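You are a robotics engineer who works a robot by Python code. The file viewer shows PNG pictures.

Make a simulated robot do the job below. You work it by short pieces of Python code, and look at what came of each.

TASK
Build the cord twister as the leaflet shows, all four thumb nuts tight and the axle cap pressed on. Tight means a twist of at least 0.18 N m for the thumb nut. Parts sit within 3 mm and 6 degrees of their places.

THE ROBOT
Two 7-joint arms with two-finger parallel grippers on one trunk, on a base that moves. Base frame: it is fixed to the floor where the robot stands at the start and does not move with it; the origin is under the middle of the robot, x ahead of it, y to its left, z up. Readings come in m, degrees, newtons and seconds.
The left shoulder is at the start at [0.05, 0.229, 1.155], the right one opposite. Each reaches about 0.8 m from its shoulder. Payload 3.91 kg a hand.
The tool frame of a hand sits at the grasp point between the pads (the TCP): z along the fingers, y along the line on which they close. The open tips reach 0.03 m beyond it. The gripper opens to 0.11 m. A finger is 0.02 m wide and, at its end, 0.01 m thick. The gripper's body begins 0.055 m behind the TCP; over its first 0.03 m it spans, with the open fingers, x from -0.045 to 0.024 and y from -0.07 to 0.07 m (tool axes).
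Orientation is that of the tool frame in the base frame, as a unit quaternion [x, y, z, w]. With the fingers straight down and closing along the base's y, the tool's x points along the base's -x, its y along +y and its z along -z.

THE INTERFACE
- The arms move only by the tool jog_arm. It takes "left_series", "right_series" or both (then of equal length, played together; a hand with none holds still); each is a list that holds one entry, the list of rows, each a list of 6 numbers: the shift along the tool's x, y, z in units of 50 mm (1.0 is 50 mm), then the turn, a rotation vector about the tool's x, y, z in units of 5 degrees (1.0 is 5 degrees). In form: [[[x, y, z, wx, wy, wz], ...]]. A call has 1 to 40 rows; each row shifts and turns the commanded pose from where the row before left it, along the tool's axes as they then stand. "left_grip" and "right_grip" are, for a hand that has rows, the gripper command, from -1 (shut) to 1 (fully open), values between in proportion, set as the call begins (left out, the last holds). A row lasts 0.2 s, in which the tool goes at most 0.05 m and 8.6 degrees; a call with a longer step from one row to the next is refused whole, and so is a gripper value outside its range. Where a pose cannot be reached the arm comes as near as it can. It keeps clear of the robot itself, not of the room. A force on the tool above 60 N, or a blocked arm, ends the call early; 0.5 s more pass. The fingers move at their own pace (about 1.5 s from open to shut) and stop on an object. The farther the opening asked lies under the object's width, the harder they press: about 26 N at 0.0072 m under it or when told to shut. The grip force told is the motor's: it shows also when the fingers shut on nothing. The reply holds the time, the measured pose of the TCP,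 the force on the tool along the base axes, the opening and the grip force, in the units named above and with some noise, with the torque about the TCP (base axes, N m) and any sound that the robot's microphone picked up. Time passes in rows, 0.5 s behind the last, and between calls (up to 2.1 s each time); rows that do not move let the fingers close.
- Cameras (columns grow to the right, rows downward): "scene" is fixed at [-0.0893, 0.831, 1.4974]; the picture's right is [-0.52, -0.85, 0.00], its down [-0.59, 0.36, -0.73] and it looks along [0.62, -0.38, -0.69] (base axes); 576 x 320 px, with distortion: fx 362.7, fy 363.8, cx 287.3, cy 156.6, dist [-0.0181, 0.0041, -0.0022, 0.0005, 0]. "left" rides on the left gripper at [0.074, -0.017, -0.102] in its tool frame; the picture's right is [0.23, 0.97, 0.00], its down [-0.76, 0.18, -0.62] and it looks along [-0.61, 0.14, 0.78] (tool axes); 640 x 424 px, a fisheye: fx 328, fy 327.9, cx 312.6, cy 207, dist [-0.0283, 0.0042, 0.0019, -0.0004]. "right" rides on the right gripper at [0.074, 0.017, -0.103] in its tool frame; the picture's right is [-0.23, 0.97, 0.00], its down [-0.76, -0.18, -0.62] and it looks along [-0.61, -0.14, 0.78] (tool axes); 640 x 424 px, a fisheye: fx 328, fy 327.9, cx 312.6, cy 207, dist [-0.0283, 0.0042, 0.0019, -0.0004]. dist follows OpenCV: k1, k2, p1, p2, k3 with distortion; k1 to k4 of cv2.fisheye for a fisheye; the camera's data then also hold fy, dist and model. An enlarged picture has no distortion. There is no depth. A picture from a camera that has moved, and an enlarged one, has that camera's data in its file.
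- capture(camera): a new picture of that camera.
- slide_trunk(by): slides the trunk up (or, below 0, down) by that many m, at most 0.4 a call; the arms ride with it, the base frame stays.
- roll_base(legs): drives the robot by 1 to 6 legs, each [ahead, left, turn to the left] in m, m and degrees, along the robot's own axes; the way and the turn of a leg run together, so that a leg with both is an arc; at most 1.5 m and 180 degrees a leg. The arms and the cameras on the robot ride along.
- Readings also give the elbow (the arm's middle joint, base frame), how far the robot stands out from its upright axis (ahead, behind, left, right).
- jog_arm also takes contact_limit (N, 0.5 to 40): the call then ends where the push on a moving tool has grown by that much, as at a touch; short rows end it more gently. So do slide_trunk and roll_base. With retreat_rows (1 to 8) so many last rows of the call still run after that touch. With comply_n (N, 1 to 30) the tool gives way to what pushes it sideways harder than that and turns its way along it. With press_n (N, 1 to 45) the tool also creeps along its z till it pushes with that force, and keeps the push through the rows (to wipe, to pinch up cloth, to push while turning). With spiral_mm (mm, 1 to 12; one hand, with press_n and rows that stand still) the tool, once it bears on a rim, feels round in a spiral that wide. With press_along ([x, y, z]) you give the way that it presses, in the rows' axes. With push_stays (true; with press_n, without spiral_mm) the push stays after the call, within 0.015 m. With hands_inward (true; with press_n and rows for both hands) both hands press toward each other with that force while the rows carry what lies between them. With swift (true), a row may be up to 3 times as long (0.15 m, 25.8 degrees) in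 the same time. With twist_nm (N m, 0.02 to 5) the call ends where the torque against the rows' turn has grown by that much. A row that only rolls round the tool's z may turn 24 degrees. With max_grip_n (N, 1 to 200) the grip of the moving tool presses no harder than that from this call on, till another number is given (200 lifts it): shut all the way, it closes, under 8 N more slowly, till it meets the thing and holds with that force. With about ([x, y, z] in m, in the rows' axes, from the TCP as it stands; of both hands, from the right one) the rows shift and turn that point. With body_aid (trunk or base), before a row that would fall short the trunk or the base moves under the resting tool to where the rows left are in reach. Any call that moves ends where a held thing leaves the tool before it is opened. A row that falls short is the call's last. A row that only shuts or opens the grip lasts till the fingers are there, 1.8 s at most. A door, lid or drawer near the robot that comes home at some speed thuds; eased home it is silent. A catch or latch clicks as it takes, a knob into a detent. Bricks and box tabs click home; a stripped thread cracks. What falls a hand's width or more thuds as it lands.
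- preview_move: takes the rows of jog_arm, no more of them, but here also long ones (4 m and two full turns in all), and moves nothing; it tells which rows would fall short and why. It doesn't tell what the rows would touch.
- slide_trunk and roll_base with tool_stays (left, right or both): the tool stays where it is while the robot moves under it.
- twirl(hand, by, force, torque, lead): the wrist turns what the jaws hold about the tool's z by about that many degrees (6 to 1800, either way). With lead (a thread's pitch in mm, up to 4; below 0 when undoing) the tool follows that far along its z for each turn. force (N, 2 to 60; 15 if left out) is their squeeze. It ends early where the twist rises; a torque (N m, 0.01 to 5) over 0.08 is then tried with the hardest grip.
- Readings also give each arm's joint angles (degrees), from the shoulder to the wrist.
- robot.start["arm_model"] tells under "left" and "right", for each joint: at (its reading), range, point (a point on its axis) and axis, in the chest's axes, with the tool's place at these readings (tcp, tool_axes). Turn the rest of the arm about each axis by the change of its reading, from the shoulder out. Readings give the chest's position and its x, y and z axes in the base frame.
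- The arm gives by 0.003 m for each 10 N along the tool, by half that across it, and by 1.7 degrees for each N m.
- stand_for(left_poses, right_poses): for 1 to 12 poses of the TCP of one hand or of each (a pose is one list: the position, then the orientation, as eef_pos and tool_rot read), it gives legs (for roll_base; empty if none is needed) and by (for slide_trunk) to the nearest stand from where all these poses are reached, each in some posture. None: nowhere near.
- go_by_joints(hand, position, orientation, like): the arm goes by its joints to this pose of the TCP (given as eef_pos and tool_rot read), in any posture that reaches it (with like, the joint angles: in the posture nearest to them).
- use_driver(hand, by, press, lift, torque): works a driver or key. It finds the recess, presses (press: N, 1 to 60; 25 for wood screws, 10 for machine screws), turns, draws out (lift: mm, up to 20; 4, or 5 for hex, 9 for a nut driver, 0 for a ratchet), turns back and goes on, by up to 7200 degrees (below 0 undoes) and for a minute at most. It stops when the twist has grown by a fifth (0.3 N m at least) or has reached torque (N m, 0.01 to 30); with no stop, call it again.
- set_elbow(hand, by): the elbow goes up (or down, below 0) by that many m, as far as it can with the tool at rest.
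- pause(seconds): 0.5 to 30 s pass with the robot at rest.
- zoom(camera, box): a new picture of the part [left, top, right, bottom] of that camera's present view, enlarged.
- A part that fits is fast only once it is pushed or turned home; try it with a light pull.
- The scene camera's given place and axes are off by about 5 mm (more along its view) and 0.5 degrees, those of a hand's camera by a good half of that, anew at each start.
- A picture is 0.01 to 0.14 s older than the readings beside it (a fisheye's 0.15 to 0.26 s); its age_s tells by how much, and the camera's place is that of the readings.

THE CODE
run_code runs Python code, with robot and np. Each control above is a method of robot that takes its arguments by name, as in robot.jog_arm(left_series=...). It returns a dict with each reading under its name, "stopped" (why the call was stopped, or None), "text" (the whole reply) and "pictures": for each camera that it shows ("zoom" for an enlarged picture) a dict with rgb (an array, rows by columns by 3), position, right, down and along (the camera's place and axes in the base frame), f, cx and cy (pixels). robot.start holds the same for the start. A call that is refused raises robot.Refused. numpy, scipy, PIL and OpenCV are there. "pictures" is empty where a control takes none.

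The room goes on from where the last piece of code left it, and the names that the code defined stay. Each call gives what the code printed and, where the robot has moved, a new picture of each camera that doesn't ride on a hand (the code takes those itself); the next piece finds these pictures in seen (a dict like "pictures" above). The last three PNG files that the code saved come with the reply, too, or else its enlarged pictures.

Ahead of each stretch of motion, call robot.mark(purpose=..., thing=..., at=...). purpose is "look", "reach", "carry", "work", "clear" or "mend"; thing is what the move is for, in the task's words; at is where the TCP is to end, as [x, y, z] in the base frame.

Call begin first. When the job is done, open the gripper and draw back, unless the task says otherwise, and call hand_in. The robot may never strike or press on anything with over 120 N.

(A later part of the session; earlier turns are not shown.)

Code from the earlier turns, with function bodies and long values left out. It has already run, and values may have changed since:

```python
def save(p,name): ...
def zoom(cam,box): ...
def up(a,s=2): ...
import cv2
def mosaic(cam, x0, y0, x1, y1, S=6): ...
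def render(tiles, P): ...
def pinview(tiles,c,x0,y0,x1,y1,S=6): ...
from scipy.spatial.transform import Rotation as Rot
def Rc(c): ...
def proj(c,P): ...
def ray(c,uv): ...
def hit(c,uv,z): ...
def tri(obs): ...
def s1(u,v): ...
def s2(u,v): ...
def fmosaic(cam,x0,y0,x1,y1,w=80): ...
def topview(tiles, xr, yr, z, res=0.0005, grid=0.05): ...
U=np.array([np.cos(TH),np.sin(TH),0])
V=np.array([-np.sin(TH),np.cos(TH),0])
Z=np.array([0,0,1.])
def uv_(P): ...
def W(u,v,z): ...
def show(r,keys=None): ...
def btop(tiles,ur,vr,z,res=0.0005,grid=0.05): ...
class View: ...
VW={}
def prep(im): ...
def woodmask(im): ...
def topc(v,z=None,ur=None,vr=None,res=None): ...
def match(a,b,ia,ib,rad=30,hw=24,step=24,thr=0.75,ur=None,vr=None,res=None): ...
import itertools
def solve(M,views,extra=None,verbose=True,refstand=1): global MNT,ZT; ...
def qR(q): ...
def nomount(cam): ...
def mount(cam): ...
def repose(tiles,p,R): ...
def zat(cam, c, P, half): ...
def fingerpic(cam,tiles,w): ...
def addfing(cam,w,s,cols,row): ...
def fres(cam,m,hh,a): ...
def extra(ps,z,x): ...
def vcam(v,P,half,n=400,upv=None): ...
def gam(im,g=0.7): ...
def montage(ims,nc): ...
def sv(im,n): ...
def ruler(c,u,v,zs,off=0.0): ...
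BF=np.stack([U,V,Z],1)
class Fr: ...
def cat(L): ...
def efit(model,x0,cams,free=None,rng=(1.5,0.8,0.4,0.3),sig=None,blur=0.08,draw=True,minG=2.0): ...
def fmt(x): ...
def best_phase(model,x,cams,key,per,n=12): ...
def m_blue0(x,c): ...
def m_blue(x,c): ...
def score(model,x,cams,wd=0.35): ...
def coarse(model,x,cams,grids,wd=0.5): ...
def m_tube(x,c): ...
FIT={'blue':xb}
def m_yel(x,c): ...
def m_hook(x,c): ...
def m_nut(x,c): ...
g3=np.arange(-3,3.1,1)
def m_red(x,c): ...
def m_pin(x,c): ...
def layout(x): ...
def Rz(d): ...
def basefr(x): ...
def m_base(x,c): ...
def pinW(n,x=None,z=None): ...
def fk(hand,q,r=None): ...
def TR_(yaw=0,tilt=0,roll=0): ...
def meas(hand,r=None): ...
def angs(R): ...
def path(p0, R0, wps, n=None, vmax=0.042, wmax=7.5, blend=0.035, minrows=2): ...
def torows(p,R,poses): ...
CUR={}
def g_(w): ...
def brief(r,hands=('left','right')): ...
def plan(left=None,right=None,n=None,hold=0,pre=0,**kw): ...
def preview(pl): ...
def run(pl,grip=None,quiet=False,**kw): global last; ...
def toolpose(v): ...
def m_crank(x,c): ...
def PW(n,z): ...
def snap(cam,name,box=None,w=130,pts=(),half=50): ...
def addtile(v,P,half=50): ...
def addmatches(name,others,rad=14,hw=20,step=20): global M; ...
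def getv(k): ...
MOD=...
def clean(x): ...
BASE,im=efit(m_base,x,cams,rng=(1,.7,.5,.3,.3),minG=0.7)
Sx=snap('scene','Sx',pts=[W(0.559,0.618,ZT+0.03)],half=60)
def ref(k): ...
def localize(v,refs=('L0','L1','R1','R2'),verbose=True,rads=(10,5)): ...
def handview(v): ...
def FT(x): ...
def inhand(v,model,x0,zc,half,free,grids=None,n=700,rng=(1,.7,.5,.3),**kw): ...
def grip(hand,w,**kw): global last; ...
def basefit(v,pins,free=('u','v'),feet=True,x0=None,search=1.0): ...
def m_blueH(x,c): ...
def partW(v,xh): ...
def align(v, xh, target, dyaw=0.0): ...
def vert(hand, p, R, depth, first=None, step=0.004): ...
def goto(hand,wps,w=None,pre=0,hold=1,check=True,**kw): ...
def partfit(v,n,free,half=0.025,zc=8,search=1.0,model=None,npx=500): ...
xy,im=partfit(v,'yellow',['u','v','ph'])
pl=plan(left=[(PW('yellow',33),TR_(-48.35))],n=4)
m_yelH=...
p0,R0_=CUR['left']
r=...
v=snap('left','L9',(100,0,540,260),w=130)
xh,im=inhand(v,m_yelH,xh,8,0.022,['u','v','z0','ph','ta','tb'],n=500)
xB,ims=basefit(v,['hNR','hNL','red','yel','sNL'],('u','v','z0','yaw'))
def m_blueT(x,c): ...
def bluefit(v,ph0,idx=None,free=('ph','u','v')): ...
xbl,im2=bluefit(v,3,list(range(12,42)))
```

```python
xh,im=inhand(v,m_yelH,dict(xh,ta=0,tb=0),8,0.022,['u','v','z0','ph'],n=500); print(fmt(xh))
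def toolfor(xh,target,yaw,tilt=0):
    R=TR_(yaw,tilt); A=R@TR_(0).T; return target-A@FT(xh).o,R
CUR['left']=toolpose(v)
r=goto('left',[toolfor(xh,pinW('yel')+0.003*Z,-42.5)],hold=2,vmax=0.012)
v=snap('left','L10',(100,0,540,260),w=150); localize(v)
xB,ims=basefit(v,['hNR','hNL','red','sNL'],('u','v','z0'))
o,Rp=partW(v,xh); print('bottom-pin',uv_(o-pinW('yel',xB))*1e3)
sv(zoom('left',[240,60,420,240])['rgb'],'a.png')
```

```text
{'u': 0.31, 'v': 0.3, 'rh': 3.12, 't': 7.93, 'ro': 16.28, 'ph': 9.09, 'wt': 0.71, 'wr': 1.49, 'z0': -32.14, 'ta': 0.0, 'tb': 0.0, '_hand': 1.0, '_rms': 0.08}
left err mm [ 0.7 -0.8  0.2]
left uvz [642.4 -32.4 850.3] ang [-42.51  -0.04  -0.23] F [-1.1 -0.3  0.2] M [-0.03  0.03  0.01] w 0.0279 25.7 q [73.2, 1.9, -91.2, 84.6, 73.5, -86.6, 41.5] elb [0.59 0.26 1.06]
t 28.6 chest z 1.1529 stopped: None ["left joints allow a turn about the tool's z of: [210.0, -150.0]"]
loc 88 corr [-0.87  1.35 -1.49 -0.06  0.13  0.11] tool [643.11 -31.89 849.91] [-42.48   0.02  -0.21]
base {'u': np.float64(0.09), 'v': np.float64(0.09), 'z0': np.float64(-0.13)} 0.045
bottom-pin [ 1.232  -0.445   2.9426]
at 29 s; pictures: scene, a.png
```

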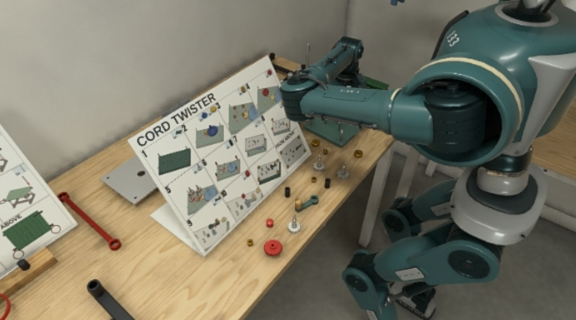

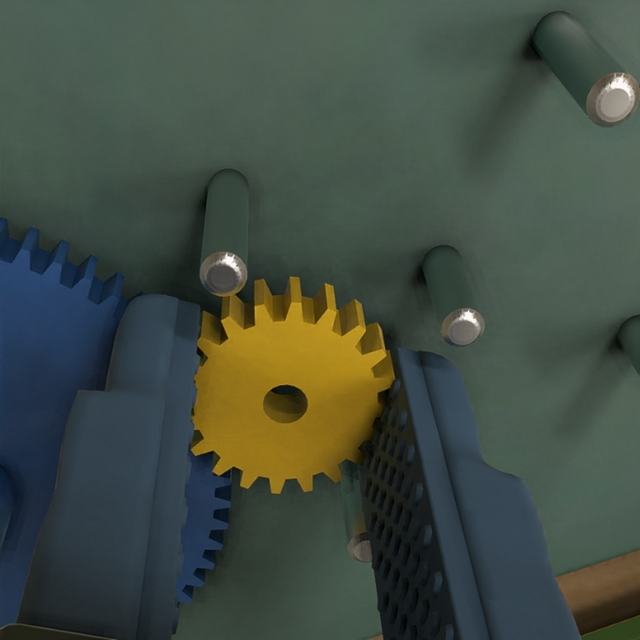

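```python
xh,im=inhand(v,m_yelH,dict(xh,z0=-31.84),8,0.022,['u','v','ph'],n=500); print(fmt(xh))
CUR['left']=toolpose(v)
p,R=toolfor(xh,pinW('yel',xB)+0.0012*Z,-42.5)
r=run(vert('left',p,R,0.0012+0.003,step=0.0015),contact_limit=3)
v=snap('left','L11',(100,0,540,260),w=150); localize(v)
xB,ims=basefit(v,['hNR','hNL','red','sNL'],('u','v','z0'))
xh2,im=inhand(v,m_yelH,xh,8,0.022,['u','v','ph'],n=500); print(fmt(xh2))
o,Rp=partW(v,xh2); print('bottom-pin',uv_(o-pinW('yel',xB))*1e3)
sv(zoom('left',[260,90,380,210])['rgb'],'a.png')
```

```text
{'u': 0.14, 'v': 0.25, 'rh': 3.12, 't': 7.93, 'ro': 16.28, 'ph': 9.09, 'wt': 0.71, 'wr': 1.49, 'z0': -31.84, 'ta': 0.0, 'tb': 0.0, '_hand': 1.0, '_rms': 0.09}
left err mm [-2.8 -1.2  1.6]
left uvz [639.1 -32.8 845.3] ang [-42.39  -0.16   0.38] F [-0.3 -0.3  0.9] M [ 0.01 -0.    0.  ] w 0.0279 26.3 q [72.8, 1.9, -91.7, 84.6, 72.7, -86.3, 41.8] elb [0.59 0.26 1.06]
t 30.2 chest z 1.1528 stopped: stopped in row 4 (left hand): the force on the tool changed by as much as was asked; the commanded pose now lies on the row's line, as far along as the tool got ["left joints allow a turn about the tool's z of: [210.0, -150.0]", "stopped in row 4 (left hand): the force on the tool changed by as much as was asked; the commanded pose now lies on the row's line, as far along as the tool got"]
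loc 82 corr [-0.23  1.06 -1.15 -0.07  0.08 -0.01] tool [642.11 -31.43 845.42] [-42.44  -0.07   0.25]
base {'u': np.float64(0.13), 'v': np.float64(0.13), 'z0': np.float64(0.06)} 0.045
{'u': 0.14, 'v': 0.25, 'rh': 3.12, 't': 7.93, 'ro': 16.28, 'ph': 9.09, 'wt': 0.71, 'wr': 1.49, 'z0': -31.84, 'ta': 0.0, 'tb': 0.0, '_hand': 1.0, '_rms': 0.09}
bottom-pin [ 0.2451  0.2054 -1.4375]
at 30 s; pictures: scene, a.png
```

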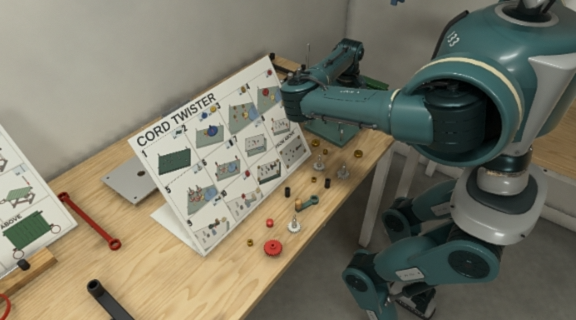

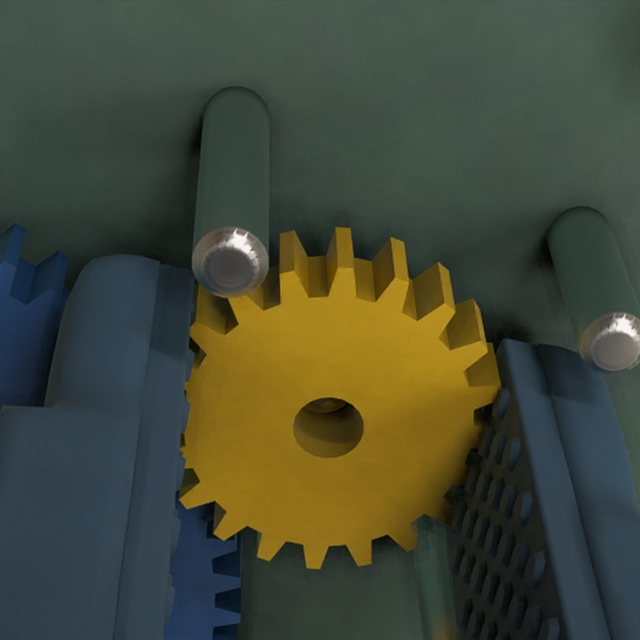

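```python
CUR['left']=toolpose(v); p0,R0_=CUR['left']
r=run({'left':[(p0+0.0007*Z-0.0001*(U+V),R0_)]*3})
v=snap('left','L12',(100,0,540,260),w=150); localize(v)
xB,ims=basefit(v,['hNR','hNL','red','sNL'],('u','v','z0'))
o,Rp=partW(v,xh2); print('bottom-pin',uv_(o-pinW('yel',xB))*1e3)
xbl,im2=bluefit(v,3,list(range(12,42)))
sv(cv2.resize(im2,(300,300)),'a.png')
```

```text
left err mm [-0.8  0.7  0.5]
left uvz [641.2 -30.9 846.6] ang [-42.39  -0.05   0.36] F [-1.  -0.8  0.1] M [-0.02 -0.02 -0.02] w 0.0279 25.8 q [72.9, 1.9, -91.6, 84.7, 72.8, -86.5, 41.9] elb [0.59 0.27 1.06]
t 30.9 chest z 1.1529 stopped: None ["left joints allow a turn about the tool's z of: [210.0, -150.0]"]
loc 70 corr [-0.19  0.53 -1.86 -0.02  0.08  0.  ] tool [642.14 -31.46 845.43] [-42.46  -0.02   0.25]
base {'u': np.float64(0.17), 'v': np.float64(0.11), 'z0': np.float64(0.06)} 0.043
bottom-pin [ 0.2035  0.2122 -1.4262]
blue {'u': 638.15, 'v': -91.72, 'z0': 18.06, 'ro': 46.3, 't': 8.0, 'ph': 3.02, '_rms': 0.02} off -0.09 -0.12
at 31 s; pictures: scene, a.png
```

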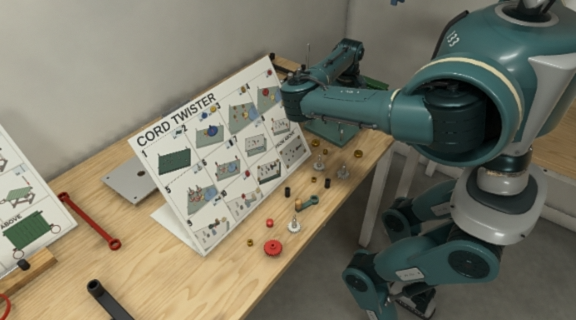

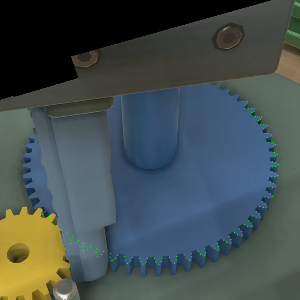

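```python
CUR['left']=toolpose(v); p0,R0_=CUR['left']
r=run({'left':[(p0+0.0006*Z,R0_)]*2},quiet=True)
v=snap('left','L13',(100,0,540,260),w=150); localize(v)
o,Rp=partW(v,xh2); e=uv_(o-pinW('yel',xB))*1e3; print('bottom-pin',e)
if -1.25<e[2]<-0.4 and np.hypot(e[0],e[1])<0.5:
    robot.mark(purpose='clear',thing='yellow gear',at=pinW('yel',z=100).tolist())
    r=grip('left',0.038)
sv(zoom('left',[240,60,420,240])['rgb'],'a.png')
```

```text
loc 74 corr [-0.64  0.6  -0.91 -0.03  0.08 -0.03] tool [641.68 -30.69 846.5 ] [-42.46  -0.04   0.25]
bottom-pin [-0.2492  0.9771 -0.354 ]
at 32 s; pictures: scene, a.png
```

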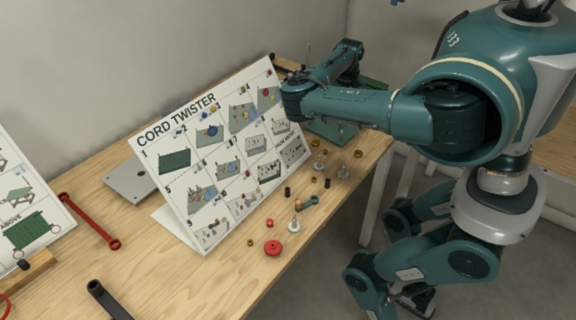

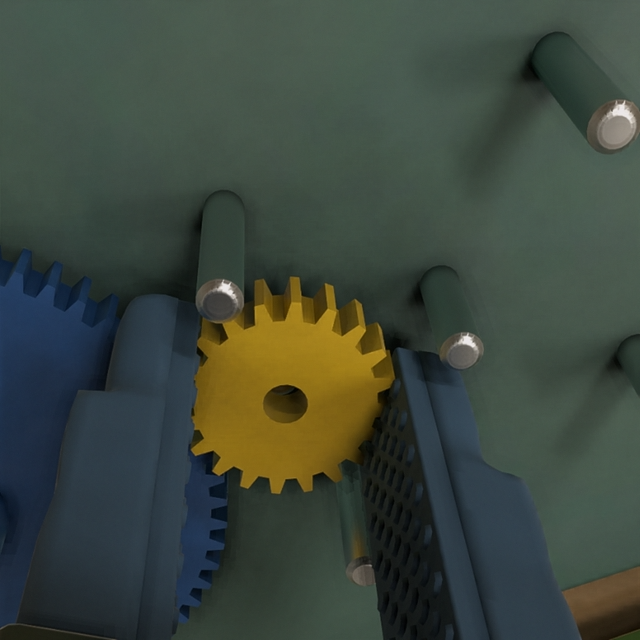

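```python
CUR['left']=toolpose(v); p0,R0_=CUR['left']
robot.mark(purpose='carry',thing='yellow gear',at=pinW('yel',z=18+8+31.5).tolist())
r=run({'left':[(p0+W(0.0003,-0.0010,-0.0007),R0_)]*2},quiet=True)
v=snap('left','L14',(100,0,540,260),w=150); localize(v)
o,Rp=partW(v,xh2); e=uv_(o-pinW('yel',xB))*1e3; print('bottom-pin',e)
if -1.3<e[2]<-0.4 and np.hypot(e[0],e[1])<0.55:
    robot.mark(purpose='clear',thing='yellow gear',at=pinW('yel',z=100).tolist())
    r=grip('left',0.038)
sv(zoom('left',[240,60,420,240])['rgb'],'a.png')
```

```text
loc 76 corr [-0.37  1.07 -0.21 -0.03  0.05  0.07] tool [641.9  -31.16 846.33] [-42.45   0.03   0.3 ]
bottom-pin [-0.0328  0.5536 -0.5215]
at 32 s; pictures: scene, a.png
```

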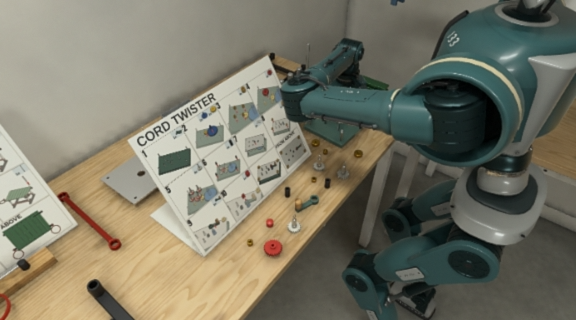

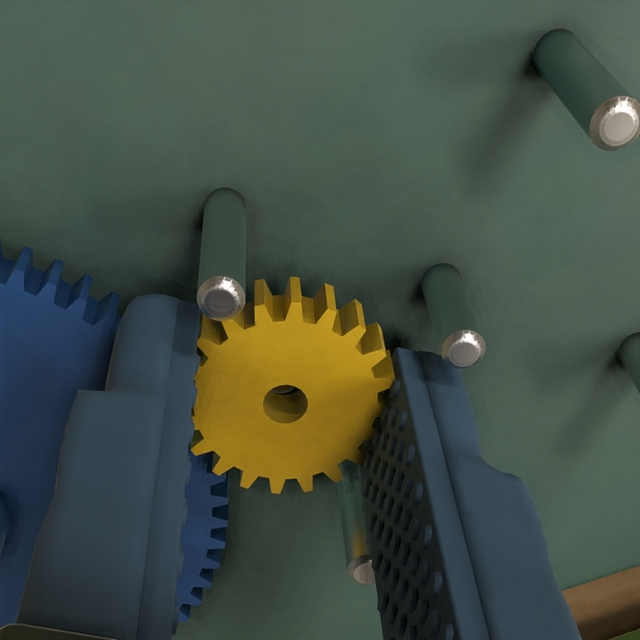

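```python
CUR['left']=toolpose(v)
robot.mark(purpose='clear',thing='yellow gear',at=pinW('yel',z=100).tolist())
r=grip('left',0.038)
sv(zoom('left',[240,60,420,240])['rgb'],'a.png')
```

```text
left uvz [640.9 -31.4 845.9] ang [-42.51  -0.05   0.36] F [-0.2  0.6  0.2] M [ 0.01 -0.02  0.  ] w 0.038 0.1 q [72.8, 1.8, -91.6, 84.5, 72.8, -86.4, 41.8] elb [0.59 0.26 1.06]
t 32.8 chest z 1.1529 stopped: None ["left joints allow a turn about the tool's z of: [210.0, -150.0]"]
at 33 s; pictures: scene, a.png
```

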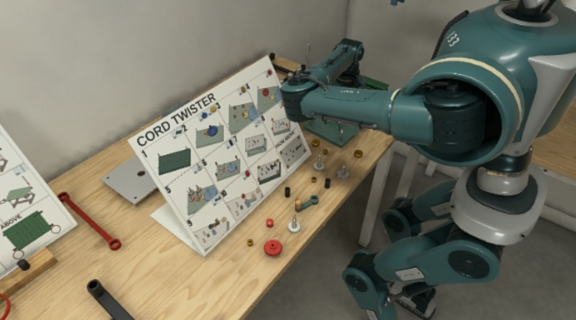

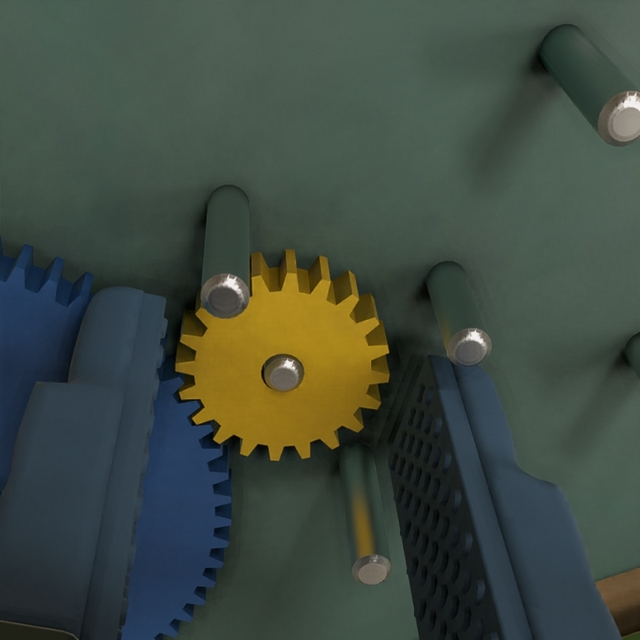

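```python
TIP=32.0
NV=[14]
def look(hand='left',box=(100,0,540,260),w=150,refs=('L0','L1','R1','R2')):
    NV[0]+=1; v=snap(hand,hand[0].upper()+str(NV[0]),box,w=w); localize(v,refs); CUR[hand]=toolpose(v); return v
def m_tubeH(x,c):
    f=FT(x); cp=c['position']; L=[f.circ(cp,x['r'],x['H'],-35,35),f.circ(cp,x['r'],x['H'],145,215),f.circ(cp,x['r'],0,-40,40)]
    if x.get('rh',0)>0: L.append(f.circ(cp,x['rh'],x['H']))
    return cat(L)
def reach(n,label,yaw,zt,w,lift,safe=110,via=(),hand='left',pre=0,gap=12,tilt=0,H=None):
    # zt: height of the fingertips' end at the grasp
    H=H or FIT[n].get('H',8); p0,R0_=CUR[hand]; R=TR_(yaw,tilt)
    robot.mark(purpose='reach',thing=label,at=PW(n,zt+TIP).tolist())
    wps=[(p0+lift*Z,R0_)]+list(via)+[(PW(n,max(safe,H+gap+TIP+30)),R),(PW(n,H+gap+TIP),R)]
    return goto(hand,wps,w=w,pre=pre,blend=0.03)
def take(n,v,yaw,zt,hand='left',tilt=0,free=('u','v'),model=m_tubeH,zc=None,half=0.02,hfree=('u','v'),extra={}):
    x,im=partfit(v,n,list(free),zc=zc or FIT[n].get('H',8)/2,half=half)
    if np.hypot(x['u']-FIT[n]['u'],x['v']-FIT[n]['v'])>0.8 or x['_rms']>0.15:
        sv(im,'a.png'); raise RuntimeError('part not where expected')
    FIT[n]=x; R=TR_(yaw,tilt)
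    r=run(plan(**{hand:[(PW(n,zt)-R[:,2]*TIP*1e-3,R)]},vmax=0.015),quiet=True)
    print('F',r[hand+'_contact_force'],r['stopped'])
    r=grip(hand,0.0); v=look(hand); p,Rt=toolpose(v); o=TR_(0)@Rt.T@(PW(n,0)-p); o=uv_(o)*1e3
    x0=dict(clean(x),u=o[0],v=0,z0=o[2],ta=0,tb=0,**extra); print('expected in hand',o.round(2))
    xh,im=inhand(v,model,x0,zc or x.get('H',8)/2,half,list(hfree),dict(u=g3/3,v=g3/6),n=450); print(fmt(xh))
    return v,xh,im
r=reach('sp3','brass spacer',-10,4.5,0.028,0.05)
v=look(); sv(v.base['rgb'],'l.png')
v,xh,im=take('sp3',v,-10,4.5); sv(im,'a.png')
```

```text
left err mm [-1.7 -0.9 -1.4]
left uvz [604.6 115.  840.1] ang [-10.41   0.03  -0.34] F [ 0.4 -0.4  0.6] M [ 0.02 -0.01  0.02] w 0.028 0.0 q [67.9, 30.1, -89.2, 113.1, 68.5, -87.8, 73.5] elb [0.56 0.41 1.05]
t 35.0 chest z 1.1536 stopped: None ["left joints allow a turn about the tool's z of: [250.0, -110.0]"]
loc 266 corr [ 0.95 -0.73  1.16  0.   -0.09 -0.03] tool [604.79 115.1  842.01] [-10.44   0.04  -0.32]
sp3 {'u': np.float64(-0.11), 'v': np.float64(0.2)} 0.06
F [-0.3, -0.6, -0.7] None
left uvz [607.2 117.4 822.3] ang [-9.37 -0.24  0.09] F [ 0.4 -0.1 -0.2] M [-0.01  0.01  0.01] w 0.0129 26.1 q [66.2, 29.7, -90.3, 111.2, 66.1, -86.4, 73.7] elb [0.55 0.41 1.04]
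t 36.8 chest z 1.1536 stopped: None ["left joints allow a turn about the tool's z of: [250.0, -120.0]"]
loc 195 corr [-0.94 -0.1  -0.46  0.01  0.02  0.01] tool [607.61 115.91 822.63] [-9.39 -0.15 -0.01]
expected in hand [ -1.48  -0.05 -34.92]
{'u': -1.17, 'v': 0.39, 'r': 6.91, 'H': 9.79, 'rh': 3.15, 'z0': -34.92, 'ta': 0.0, 'tb': 0.0, '_hand': 1.0, '_rms': 0.08}
at 37 s; pictures: scene, l.png, a.png
```

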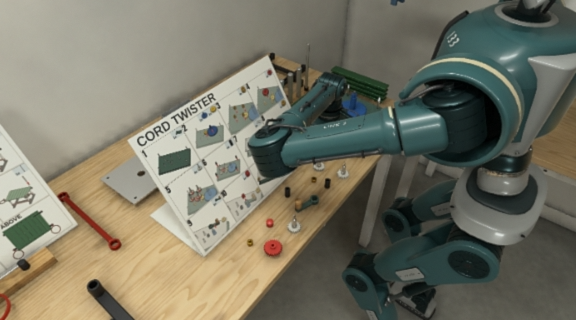

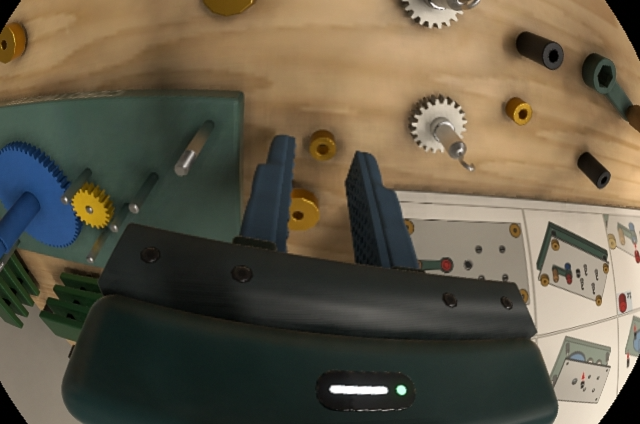

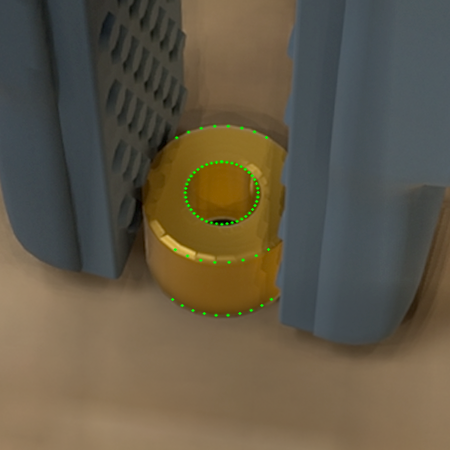

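```python
def updbase(v,pins,feet=False):
    global BASE
    xB,ims=basefit(v,pins,('u','v'),feet=feet); return xB,ims
def carry(xh,pin,label,yaw,zfin,lift,via=(),hand='left',above=13,high=30,tilt=0):
    p0,R0_=CUR[hand]; robot.mark(purpose='carry',thing=label,at=toolfor(xh,pinW(pin,z=zfin),yaw,tilt)[0].tolist())
    wps=[(p0+lift*Z,R0_)]+list(via)+[toolfor(xh,pinW(pin)+(above+high)*1e-3*Z,yaw,tilt),toolfor(xh,pinW(pin)+above*1e-3*Z,yaw,tilt)]
    return goto(hand,wps,blend=0.03)
def offset(v,xh,pin,pins,model,hfree,zc,half,feet=False):
    xB,ims=updbase(v,pins,feet); xh,im=inhand(v,model,xh,zc,half,list(hfree),n=450,rng=(.6,.4,.3))
    o,Rp=partW(v,xh); e=uv_(o-pinW(pin,xB))*1e3; print('in hand',{k:round(xh[k],2) for k in hfree},'bottom-pin',e.round(2))
    return xB,xh,e,np.hstack([cv2.resize(im,(240,240),interpolation=cv2.INTER_AREA)]+ims[:4])
def place(xh,pin,pins,yaw,zfin,model=m_tubeH,hfree=('u','v'),zc=5,half=0.02,hand='left',tilt=0,limit=10,stage=1,feet=False,step=0.004):
    if stage==1:
        v=look(hand); xB,xh,e,im=offset(v,xh,pin,pins,model,hfree,zc,half,feet)
        p,R=toolfor(xh,pinW(pin,xB)+W(e[0]*0.35e-3,e[1]*0.35e-3,0.0032),yaw,tilt)
        r=run(plan(**{hand:[(p,R)]},vmax=0.012,hold=1),quiet=True)
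    for k in range(3):
        v=look(hand); xB,xh,e,im=offset(v,xh,pin,pins,model,hfree,zc,half,feet)
        if np.hypot(e[0],e[1])<1.6: break
        r=run(plan(**{hand:[toolfor(xh,pinW(pin,xB)+W(e[0]*0.2e-3,e[1]*0.2e-3,0.002),yaw,tilt)]},n=2,hold=1),quiet=True)
    p,R=toolfor(xh,pinW(pin,xB)+max(0.5,min(1.2,e[2]))*1e-3*Z,yaw,tilt); depth=(pinW(pin,xB)[2]+max(0.5,min(1.2,e[2]))*1e-3)-pinW(pin,xB,z=zfin)[2]
    r=run(vert(hand,p,R,depth,step=step),contact_limit=limit)
    v=look(hand); xB,xh,e,im2=offset(v,xh,pin,pins,model,hfree,zc,half,feet)
    print('bottom above bench',round(e[2]+layout(xB)[pin][2],2))
    sv(np.vstack([im,im2]),'a.png'); return v,xh,e
r=carry(xh,'hFR','brass spacer',-10,18,0.075)
v,xh,e=place(xh,'hFR',['hNR','hNL','red','yel'],-10,25.5)
```

```text
left err mm [-0.7  1.2 -0.2]
left uvz [667.  -30.  883.5] ang [-10.29  -0.01   0.11] F [-0.1 -0.9  0.6] M [-0.   -0.03  0.01] w 0.0129 26.3 q [75.0, 1.4, -86.3, 81.0, 74.7, -91.0, 69.4] elb [0.59 0.26 1.08]
t 39.1 chest z 1.1548 stopped: None ["left joints allow a turn about the tool's z of: [240.0, -120.0]"]
loc 116 corr [ 0.19  0.45 -0.69  0.03  0.02 -0.03] tool [667.3  -30.99 883.47] [-10.35   0.09   0.25]
base {'u': np.float64(-0.07), 'v': np.float64(0.03)} 0.039
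in hand {'u': np.float64(-1.17), 'v': np.float64(0.37)} bottom-pin [-0.43  0.3  12.73]
loc 102 corr [ 1.21  0.69 -0.18  0.09 -0.08 -0.08] tool [669.11 -31.25 874.6 ] [-9.93  0.03  0.35]
base {'u': np.float64(-0.1), 'v': np.float64(0.18)} 0.036
in hand {'u': np.float64(-1.15), 'v': np.float64(0.38)} bottom-pin [ 1.47 -0.06  3.87]
left err mm [-1.4  0.2 -0.2]
left uvz [666.3 -30.7 847.9] ang [-9.83 -0.08 -0.35] F [3.  2.  1.3] M [ 0.04 -0.12  0.02] w 0.0129 25.5 q [71.5, 1.3, -88.3, 79.2, 71.6, -87.4, 68.9] elb [0.59 0.26 1.06]
t 41.8 chest z 1.1548 stopped: None ["left joints allow a turn about the tool's z of: [240.0, -130.0]"]
loc 59 corr [-0.26  0.24  1.14  0.02 -0.02 -0.03] tool [667.53 -30.84 848.25] [-9.86 -0.   -0.31]
base {'u': np.float64(-0.15), 'v': np.float64(0.17)} 0.036
in hand {'u': np.float64(-1.37), 'v': np.float64(0.25)} bottom-pin [ -0.35  -0.13 -22.49]
bottom above bench 25.62
at 42 s; pictures: scene, a.png
```

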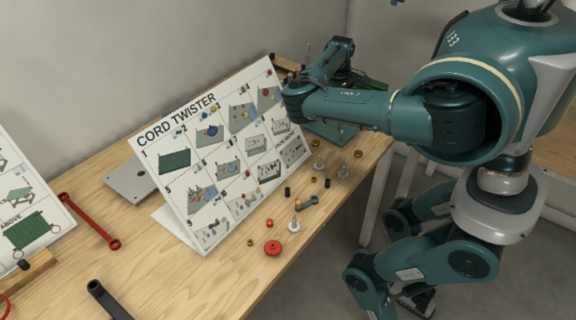

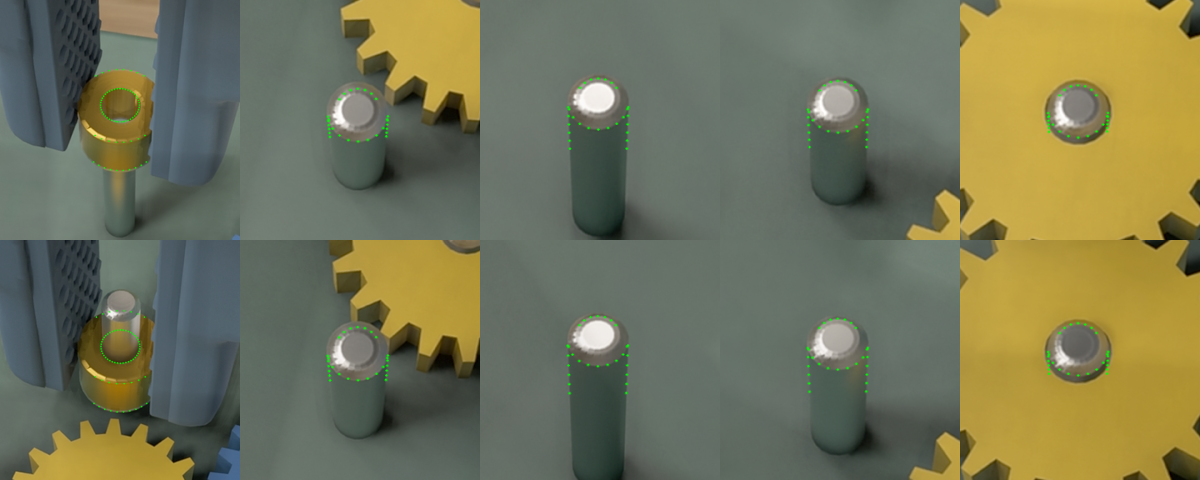

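```python
r=reach('sp2','brass spacer',-22,5.5,0.027,0.07,safe=125,pre=2)
v=look(); im0=cv2.resize(v.base['rgb'],(680,450))
v,xh,im=take('sp2',v,-22,5.5); sv(np.hstack([im0,im]),'b.png')
r=carry(xh,'hNR','brass spacer',-15,18,0.08)
v,xh,e=place(xh,'hNR',['hNL','red','hFL'],-15,18+8+1+TIP+xh['z0'])
```

```text
left err mm [-1.6  0.1  0.2]
left uvz [570.3 227.9 841.8] ang [-21.89   0.11   0.  ] F [ 0.2 -0.8  0.5] M [ 0.01  0.01 -0.01] w 0.0269 0.0 q [64.5, 53.4, -88.1, 127.5, 66.6, -84.6, 53.8] elb [0.48 0.51 1.07]
t 45.3 chest z 1.1551 stopped: None ["left joints allow a turn about the tool's z of: [230.0, -120.0]"]
loc 448 corr [-0.36  0.25  1.11 -0.   -0.01  0.06] tool [570.75 228.01 843.06] [-21.91   0.13   0.02]
sp2 {'u': np.float64(-0.05), 'v': np.float64(-0.06)} 0.056
F [0.1, -0.6, -0.2] None
left uvz [572.9 227.4 823.1] ang [-22.34   0.23  -0.  ] F [0.1 0.4 0. ] M [ 0.01 -0.02  0.01] w 0.0114 26.4 q [62.6, 52.5, -89.3, 125.4, 64.2, -82.8, 52.8] elb [0.48 0.51 1.06]
t 47.0 chest z 1.1551 stopped: None ["left joints allow a turn about the tool's z of: [230.0, -120.0]"]
loc 338 corr [-0.61  0.68 -0.55  0.1  -0.01  0.09] tool [572.78 227.07 822.76] [-22.36   0.21  -0.08]
expected in hand [ -1.     0.24 -35.06]
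{'u': -0.96, 'v': 0.29, 'r': 6.93, 'H': 9.92, 'rh': 3.21, 'z0': -35.06, 'ta': 0.0, 'tb': 0.0, '_hand': 1.0, '_rms': 0.06}
left err mm [-1.4 -2.3  0.8]
left uvz [617.3 -30.3 884.7] ang [-14.78  -0.22  -0.13] F [0.2 0.1 0. ] M [-0.01  0.01  0.  ] w 0.0114 25.6 q [73.4, 3.1, -86.9, 92.2, 73.3, -92.4, 74.1] elb [0.59 0.27 1.07]
t 49.6 chest z 1.1553 stopped: None ["left joints allow a turn about the tool's z of: [240.0, -110.0]"]
loc 311 corr [-0.65 -0.25  0.5   0.06  0.02  0.  ] tool [618.22 -30.25 885.37] [-14.73  -0.24  -0.16]
base {'u': np.float64(-0.02), 'v': np.float64(0.04)} 0.029
in hand {'u': np.float64(-0.94), 'v': np.float64(0.3)} bottom-pin [-0.39 -2.48 14.49]
loc 277 corr [-0.72  0.67 -0.31  0.07  0.05  0.06] tool [618.45 -27.58 872.33] [-15.13  -0.     0.11]
base {'u': np.float64(0.01), 'v': np.float64(0.05)} 0.026
in hand {'u': np.float64(-0.92), 'v': np.float64(0.3)} bottom-pin [-0.26  0.38  1.45]
left err mm [0.6 1.6 0.5]
left uvz [619.3 -26.3 847.2] ang [-15.12  -0.01   0.11] F [ 0.  -0.2 -0.3] M [-0.03  0.02  0.  ] w 0.0114 25.8 q [70.0, 3.4, -89.6, 90.1, 70.0, -89.2, 72.4] elb [0.59 0.27 1.05]
t 52.8 chest z 1.1553 stopped: None ["left joints allow a turn about the tool's z of: [240.0, -120.0]"]
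loc 189 corr [-0.16 -0.22  2.36  0.1  -0.09  0.06] tool [619.08 -27.64 848.83] [-15.1   -0.03   0.07]
base {'u': np.float64(-0.1), 'v': np.float64(-0.1)} 0.031
in hand {'u': np.float64(-1.09), 'v': np.float64(0.23)} bottom-pin [  0.3    0.42 -22.05]
bottom above bench 26.06
at 53 s; pictures: scene, b.png, a.png
```

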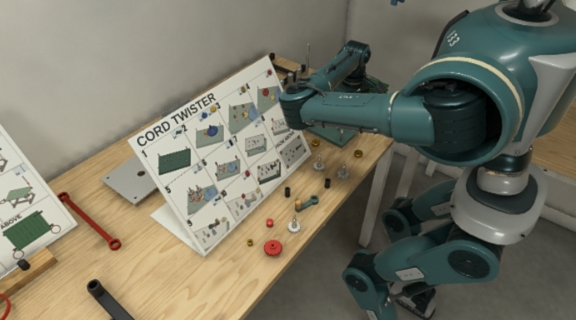

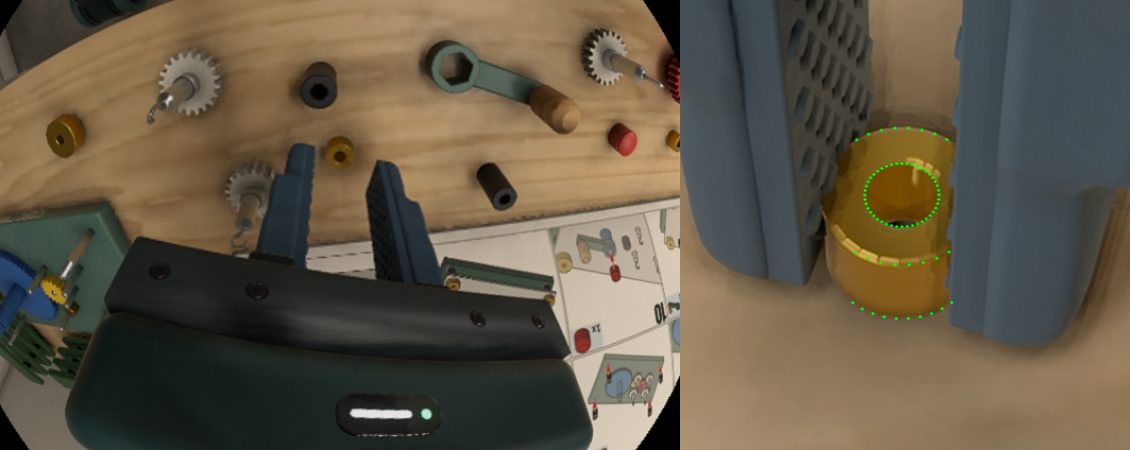

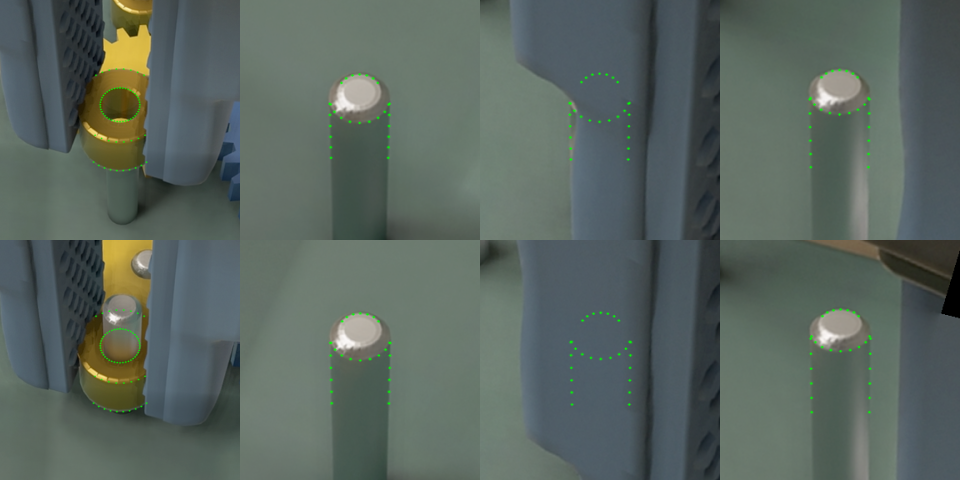

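```python
def visible(v,P,w,held=None):
    p,R=toolpose(v); a=(v.p-p)@R*1e3; b=(np.asarray(P)-p)@R*1e3; q=a+(b-a)*np.linspace(0.02,0.98,200)[:,None]; x,y,z=q.T; ay=np.abs(y); h=w*500
    bad=((np.abs(x)<14)&(ay>h-4)&(ay<h+np.where(z>10,14,19))&(z>-60)&(z<34))|((z<-52)&(x<27)&(ay<72))
    if held: r,z0,z1=held; bad|=(np.hypot(x,y)<r+3)&(z>z0)&(z<z1)
    uv=proj(v.c(),P); return (not bad.any()) and 100<uv[0]<540 and -15<uv[1]<270
HELD=(7,25,36)
def updbase(v,pins,feet=False):
    w=v.read[v.cam+'_gripper_width']; ok=[n for n in pins if visible(v,pinW(n),w,HELD) and visible(v,pinW(n)-0.008*Z,w,HELD)]
    if not ok: print('no pins seen'); return dict(clean(BASE),z0=0),[]
    print(ok,end=' '); return basefit(v,ok,('u','v'),feet=feet)
def offset(v,xh,pin,pins,model,hfree,zc,half,feet=False):
    xB,ims=updbase(v,pins,feet); xh,im=inhand(v,model,xh,zc,half,list(hfree),n=450,rng=(.6,.4,.3))
    o,Rp=partW(v,xh); e=uv_(o-pinW(pin,xB))*1e3; print('in hand',{k:round(float(xh[k]),2) for k in hfree},'bottom-pin',e.round(2))
    return xB,xh,e,np.hstack([cv2.resize(im,(240,240),interpolation=cv2.INTER_AREA)]+(ims+[np.zeros((240,240,3),np.uint8)]*3)[:3])
def look(hand='left',box=(100,0,540,260),w=150,refs=('L0','L1','R1','R2')):
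    global DEV
    NV[0]+=1; v=snap(hand,hand[0].upper()+str(NV[0]),box,w=w); localize(v,refs); old=CUR[hand]; CUR[hand]=toolpose(v); DEV=CUR[hand][0]-old[0]; print('dev',(uv_(DEV)*1e3).round(1)); return v
def take(n,v,yaw,zt,hand='left',tilt=0,free=('u','v'),model=m_tubeH,zc=None,half=0.02,hfree=('u','v'),extra={},limit=None):
    x,im=partfit(v,n,list(free),zc=zc or FIT[n].get('H',8)/2,half=half)
    if np.hypot(x['u']-FIT[n]['u'],x['v']-FIT[n]['v'])>0.8 or x['_rms']>0.15:
        sv(im,'a.png'); raise RuntimeError('part not where expected')
    FIT[n]=x; R=TR_(yaw,tilt)
    r=run(plan(**{hand:[(PW(n,zt)-R[:,2]*TIP*1e-3+np.clip(0.6*DEV,-0.0012,0.0012),R)]},vmax=0.015),quiet=True,**({'contact_limit':limit} if limit else {}))
    print('F',r[hand+'_contact_force'],r['stopped'])
    if r['stopped']: raise RuntimeError('touched')
    r=grip(hand,0.0); v=look(hand); p,Rt=toolpose(v); o=TR_(0)@Rt.T@(PW(n,0)-p); o=uv_(o)*1e3
    x0=dict(clean(x),u=o[0],v=0.3 if hand=='left' else 0,z0=o[2],ta=0,tb=0); x0.update(extra); print('expected in hand',o.round(2))
    if 'ph' in x0: x0['ph']-=angs(Rt)[0]
    if tilt:
        A=BF.T@TR_(0)@Rt.T@BF@Rz(yaw); e=Rot.from_matrix(A).as_euler('xyz',degrees=True); x0['ta'],x0['tb']=e[:2]
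    xh,im=inhand(v,model,x0,zc or x.get('H',8)/2,half,list(hfree),dict(u=g3/3,v=g3/6),n=450); print(fmt(xh))
    return v,xh,im
HP=['hNR','hNL','hFL','hFR','red','sNL','sFL']
r=reach('sp1','brass spacer',-5,5,0.027,0.075,safe=130,pre=2)
v=look(); im0=cv2.resize(v.base['rgb'],(680,450))
v,xh,im=take('sp1',v,-5,5); sv(cv2.resize(np.hstack([im0,im]),None,fx=.7,fy=.7),'b.png')
r=carry(xh,'hNL','brass spacer',-10,18,0.085)
v,xh,e=place(xh,'hNL',HP,-10,18)
```

```text
left err mm [-1.7  0.5 -2.1]
left uvz [576.9 479.3 839.6] ang [-5.2  -0.06 -0.36] F [-0.8 -0.1 -0.4] M [-0.03  0.    0.  ] w 0.0273 0.1 q [57.6, 89.2, -81.6, 113.3, 80.0, -68.1, 21.3] elb [0.32 0.59 1.14]
t 57.8 chest z 1.1551 stopped: None ["left joints allow a turn about the tool's z of: [190.0, -150.0]"]
loc 457 corr [-0.17  1.42  1.64  0.15  0.03  0.07] tool [577.78 478.34 841.55] [-5.16 -0.   -0.34]
dev [-0.8 -0.4 -0.1]
sp1 {'u': np.float64(-0.1), 'v': np.float64(-0.25)} 0.052
F [-0.1, -0.5, -0.2] None
left uvz [576.4 479.7 823.8] ang [-4.75 -0.16  0.32] F [-0.7  0.3  0.4] M [-0.01 -0.01  0.  ] w 0.0124 26.5 q [56.1, 87.8, -82.6, 112.1, 77.7, -66.1, 22.9] elb [0.33 0.58 1.14]
t 59.6 chest z 1.155 stopped: None ["left joints allow a turn about the tool's z of: [190.0, -150.0]"]
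loc 252 corr [-0.57  0.76 -0.62  0.03  0.09  0.14] tool [578.39 479.08 822.85] [-4.64 -0.03  0.41]
dev [ 0.4  0.8 -1.8]
expected in hand [  0.14  -0.8  -35.14]
{'u': 0.31, 'v': 0.22, 'r': 6.92, 'H': 10.0, 'rh': 3.21, 'z0': -35.14, 'ta': 0.0, 'tb': 0.0, '_hand': 1.0, '_rms': 0.05}
left err mm [-2.   2.1  1. ]
left uvz [618.7  23.3 885. ] ang [-10.07  -0.08  -0.35] F [ 0.3 -0.3  0.1] M [0.01 0.02 0.  ] w 0.0124 26.4 q [72.2, 12.8, -85.3, 101.4, 73.1, -93.7, 77.9] elb [0.59 0.32 1.06]
t 63.2 chest z 1.1522 stopped: None ["left joints allow a turn about the tool's z of: [250.0, -100.0]"]
loc 352 corr [ 1.13 -0.19  1.22  0.06 -0.03  0.08] tool [618.98  22.45 886.92] [-10.07  -0.21  -0.24]
dev [-1.8  1.2  3. ]
['hNR', 'hFR', 'sNL'] base {'u': np.float64(-0.1), 'v': np.float64(0.11)} 0.033
in hand {'u': 0.3, 'v': 0.21} bottom-pin [-1.56  0.96 15.97]
loc 311 corr [ 0.06 -0.34  0.    0.05  0.    0.11] tool [621.05  20.79 872.9 ] [-10.18   0.33   0.05]
dev [ 1.  -0.9 -1.3]
['hNR', 'hFR', 'sNL'] base {'u': np.float64(0.06), 'v': np.float64(0.03)} 0.037
in hand {'u': 0.3, 'v': 0.24} bottom-pin [ 0.06 -0.36  1.95]
left err mm [-0.3 -1.3  1.3]
left uvz [620.5  19.9 842.1] ang [-10.07  -0.47   0.07] F [0.6 0.6 0.3] M [-0.04 -0.   -0.02] w 0.0115 26.1 q [69.0, 12.1, -89.5, 97.9, 68.7, -89.0, 76.5] elb [0.58 0.32 1.05]
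t 66.4 chest z 1.154 stopped: None ["left joints allow a turn about the tool's z of: [250.0, -110.0]"]
loc 247 corr [-0.24 -0.55 -0.52  0.04  0.02  0.06] tool [621.03  20.79 841.73] [-10.13  -0.48   0.07]
dev [ 0.2 -0.4  0.9]
['hNR', 'sNL'] base {'u': np.float64(0.01), 'v': np.float64(0.06)} 0.039
in hand {'u': -0.42, 'v': 0.26} bottom-pin [ -0.13  -0.32 -29.23]
bottom above bench 18.89
at 66 s; pictures: scene, b.png, a.png
```

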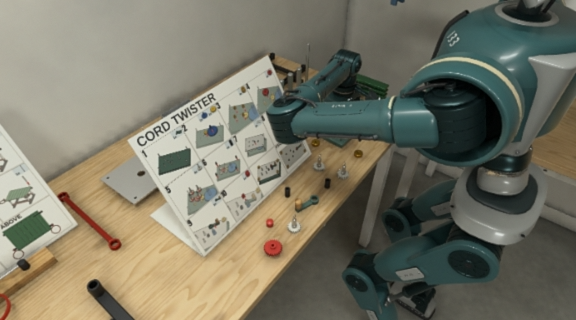

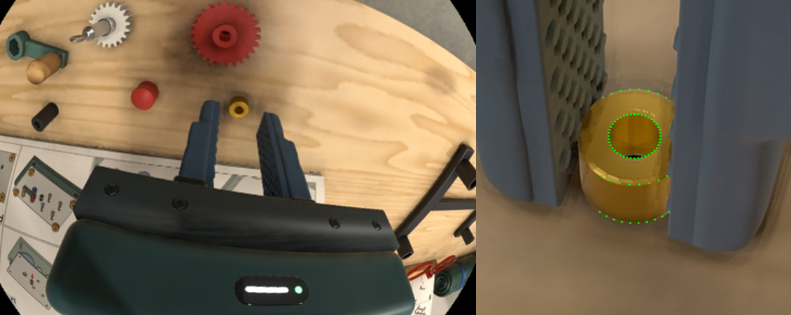

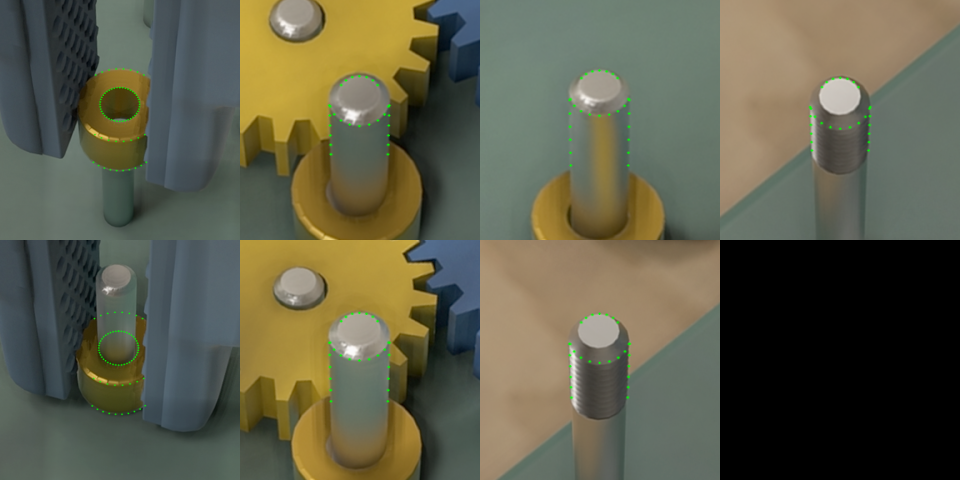

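```python
pL,RL=CUR['left']
vr=snap('right','Rx',pts=[pL+0.05*Z,pL+0.17*Z,pL+0.1*Z-0.08*U,pL+0.1*Z+0.05*U],half=70); vr.p=VW['R2'].p; vr.R=VW['R2'].R
vs=snap('scene','Sx',pts=[pL+0.05*Z,pL+0.17*Z,pL+0.28*Z],half=70)
def boxlines(im,c,p,R,lo,hi,col=(0,255,0)):
    C=np.array(list(itertools.product(*zip(lo,hi))))*1e-3; q=proj(c,p+C@R.T)
    for i in range(8):
        for j in range(i):
            if bin(i^j).count('1')==1: cv2.line(im,tuple(int(a) for a in q[i]),tuple(int(a) for a in q[j]),col,1,cv2.LINE_AA)
ims=[]
for vv in (vr,vs):
    c=vcam(vv,pL+0.09*Z,0.16,800); im=gam(c['rgb'],0.6).copy(); boxlines(im,c,pL,RL,(-45,-70,-85),(24,70,-55)); 
    cv2.drawMarker(im,tuple(int(a) for a in proj(c,CUR['left'][0]+RL@mount('left')[0])),(255,0,0),cv2.MARKER_CROSS,12,1); cv2.drawMarker(im,tuple(int(a) for a in proj(c,pL+0.19*Z)),(255,255,0),cv2.MARKER_CROSS,12,1); ims.append(im)
sv(np.hstack(ims),'a.png')
```

```text
at 66 s; pictures: a.png
```

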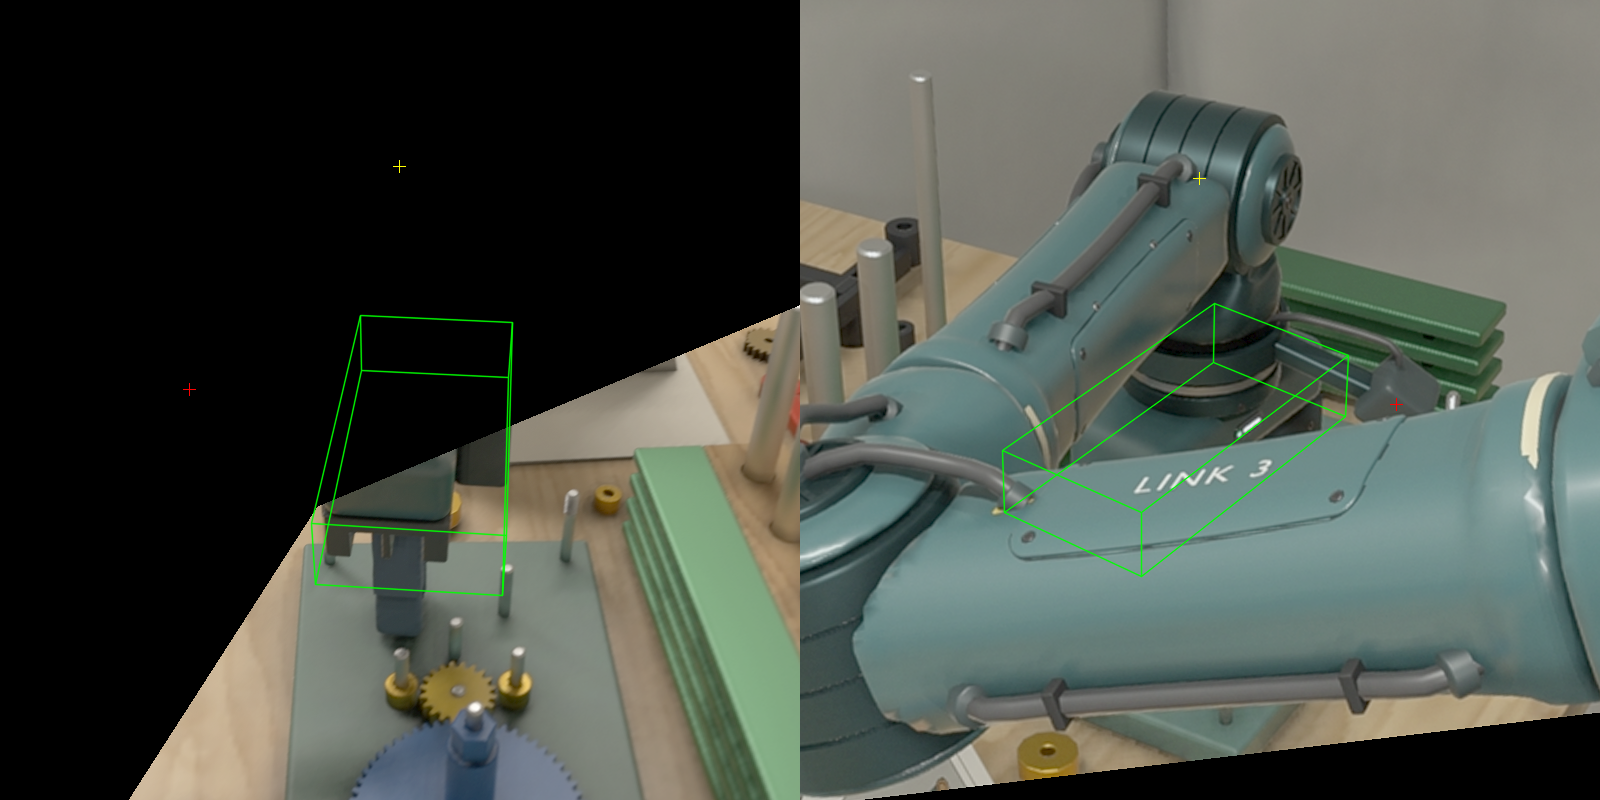

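```python
vr.tiles=[zoom('right',[500,0,640,424]),zoom('right',[560,60,640,300])]+vr.tiles
HB=[((-24,-58,-112),(24,58,-55)),((-46,-18,-115),(-24,18,-62)),((62,-36,-132),(100,-4,-92))]
def cyllines(im,c,p,R,r,z0,z1,col=(255,255,0)):
    for z in (z0,z1):
        a=np.linspace(0,2*np.pi,40); q=proj(c,p+np.stack([r*np.cos(a),r*np.sin(a),z+0*a],-1)@R.T*1e-3); cv2.polylines(im,[q.astype(np.int32)],False,col,1,cv2.LINE_AA)
ims=[]
for vv,(p,R) in ((vr,CUR['left']),(VW['S'],toolpose(VW['L0'])),(Sx,toolpose(VW['L2']))):
    if vv is Sx: continue
    c=vcam(vv,p+0.10*Z,0.16,900); im=gam(c['rgb'],0.6).copy()
    for lo,hi in HB: boxlines(im,c,p,R,lo,hi)
    cyllines(im,c,p,R,36,-112,-140); cyllines(im,c,p,R,45,-190,-190); ims.append(im)
sv(np.hstack(ims),'a.png')
```

```text
at 66 s; pictures: a.png
```

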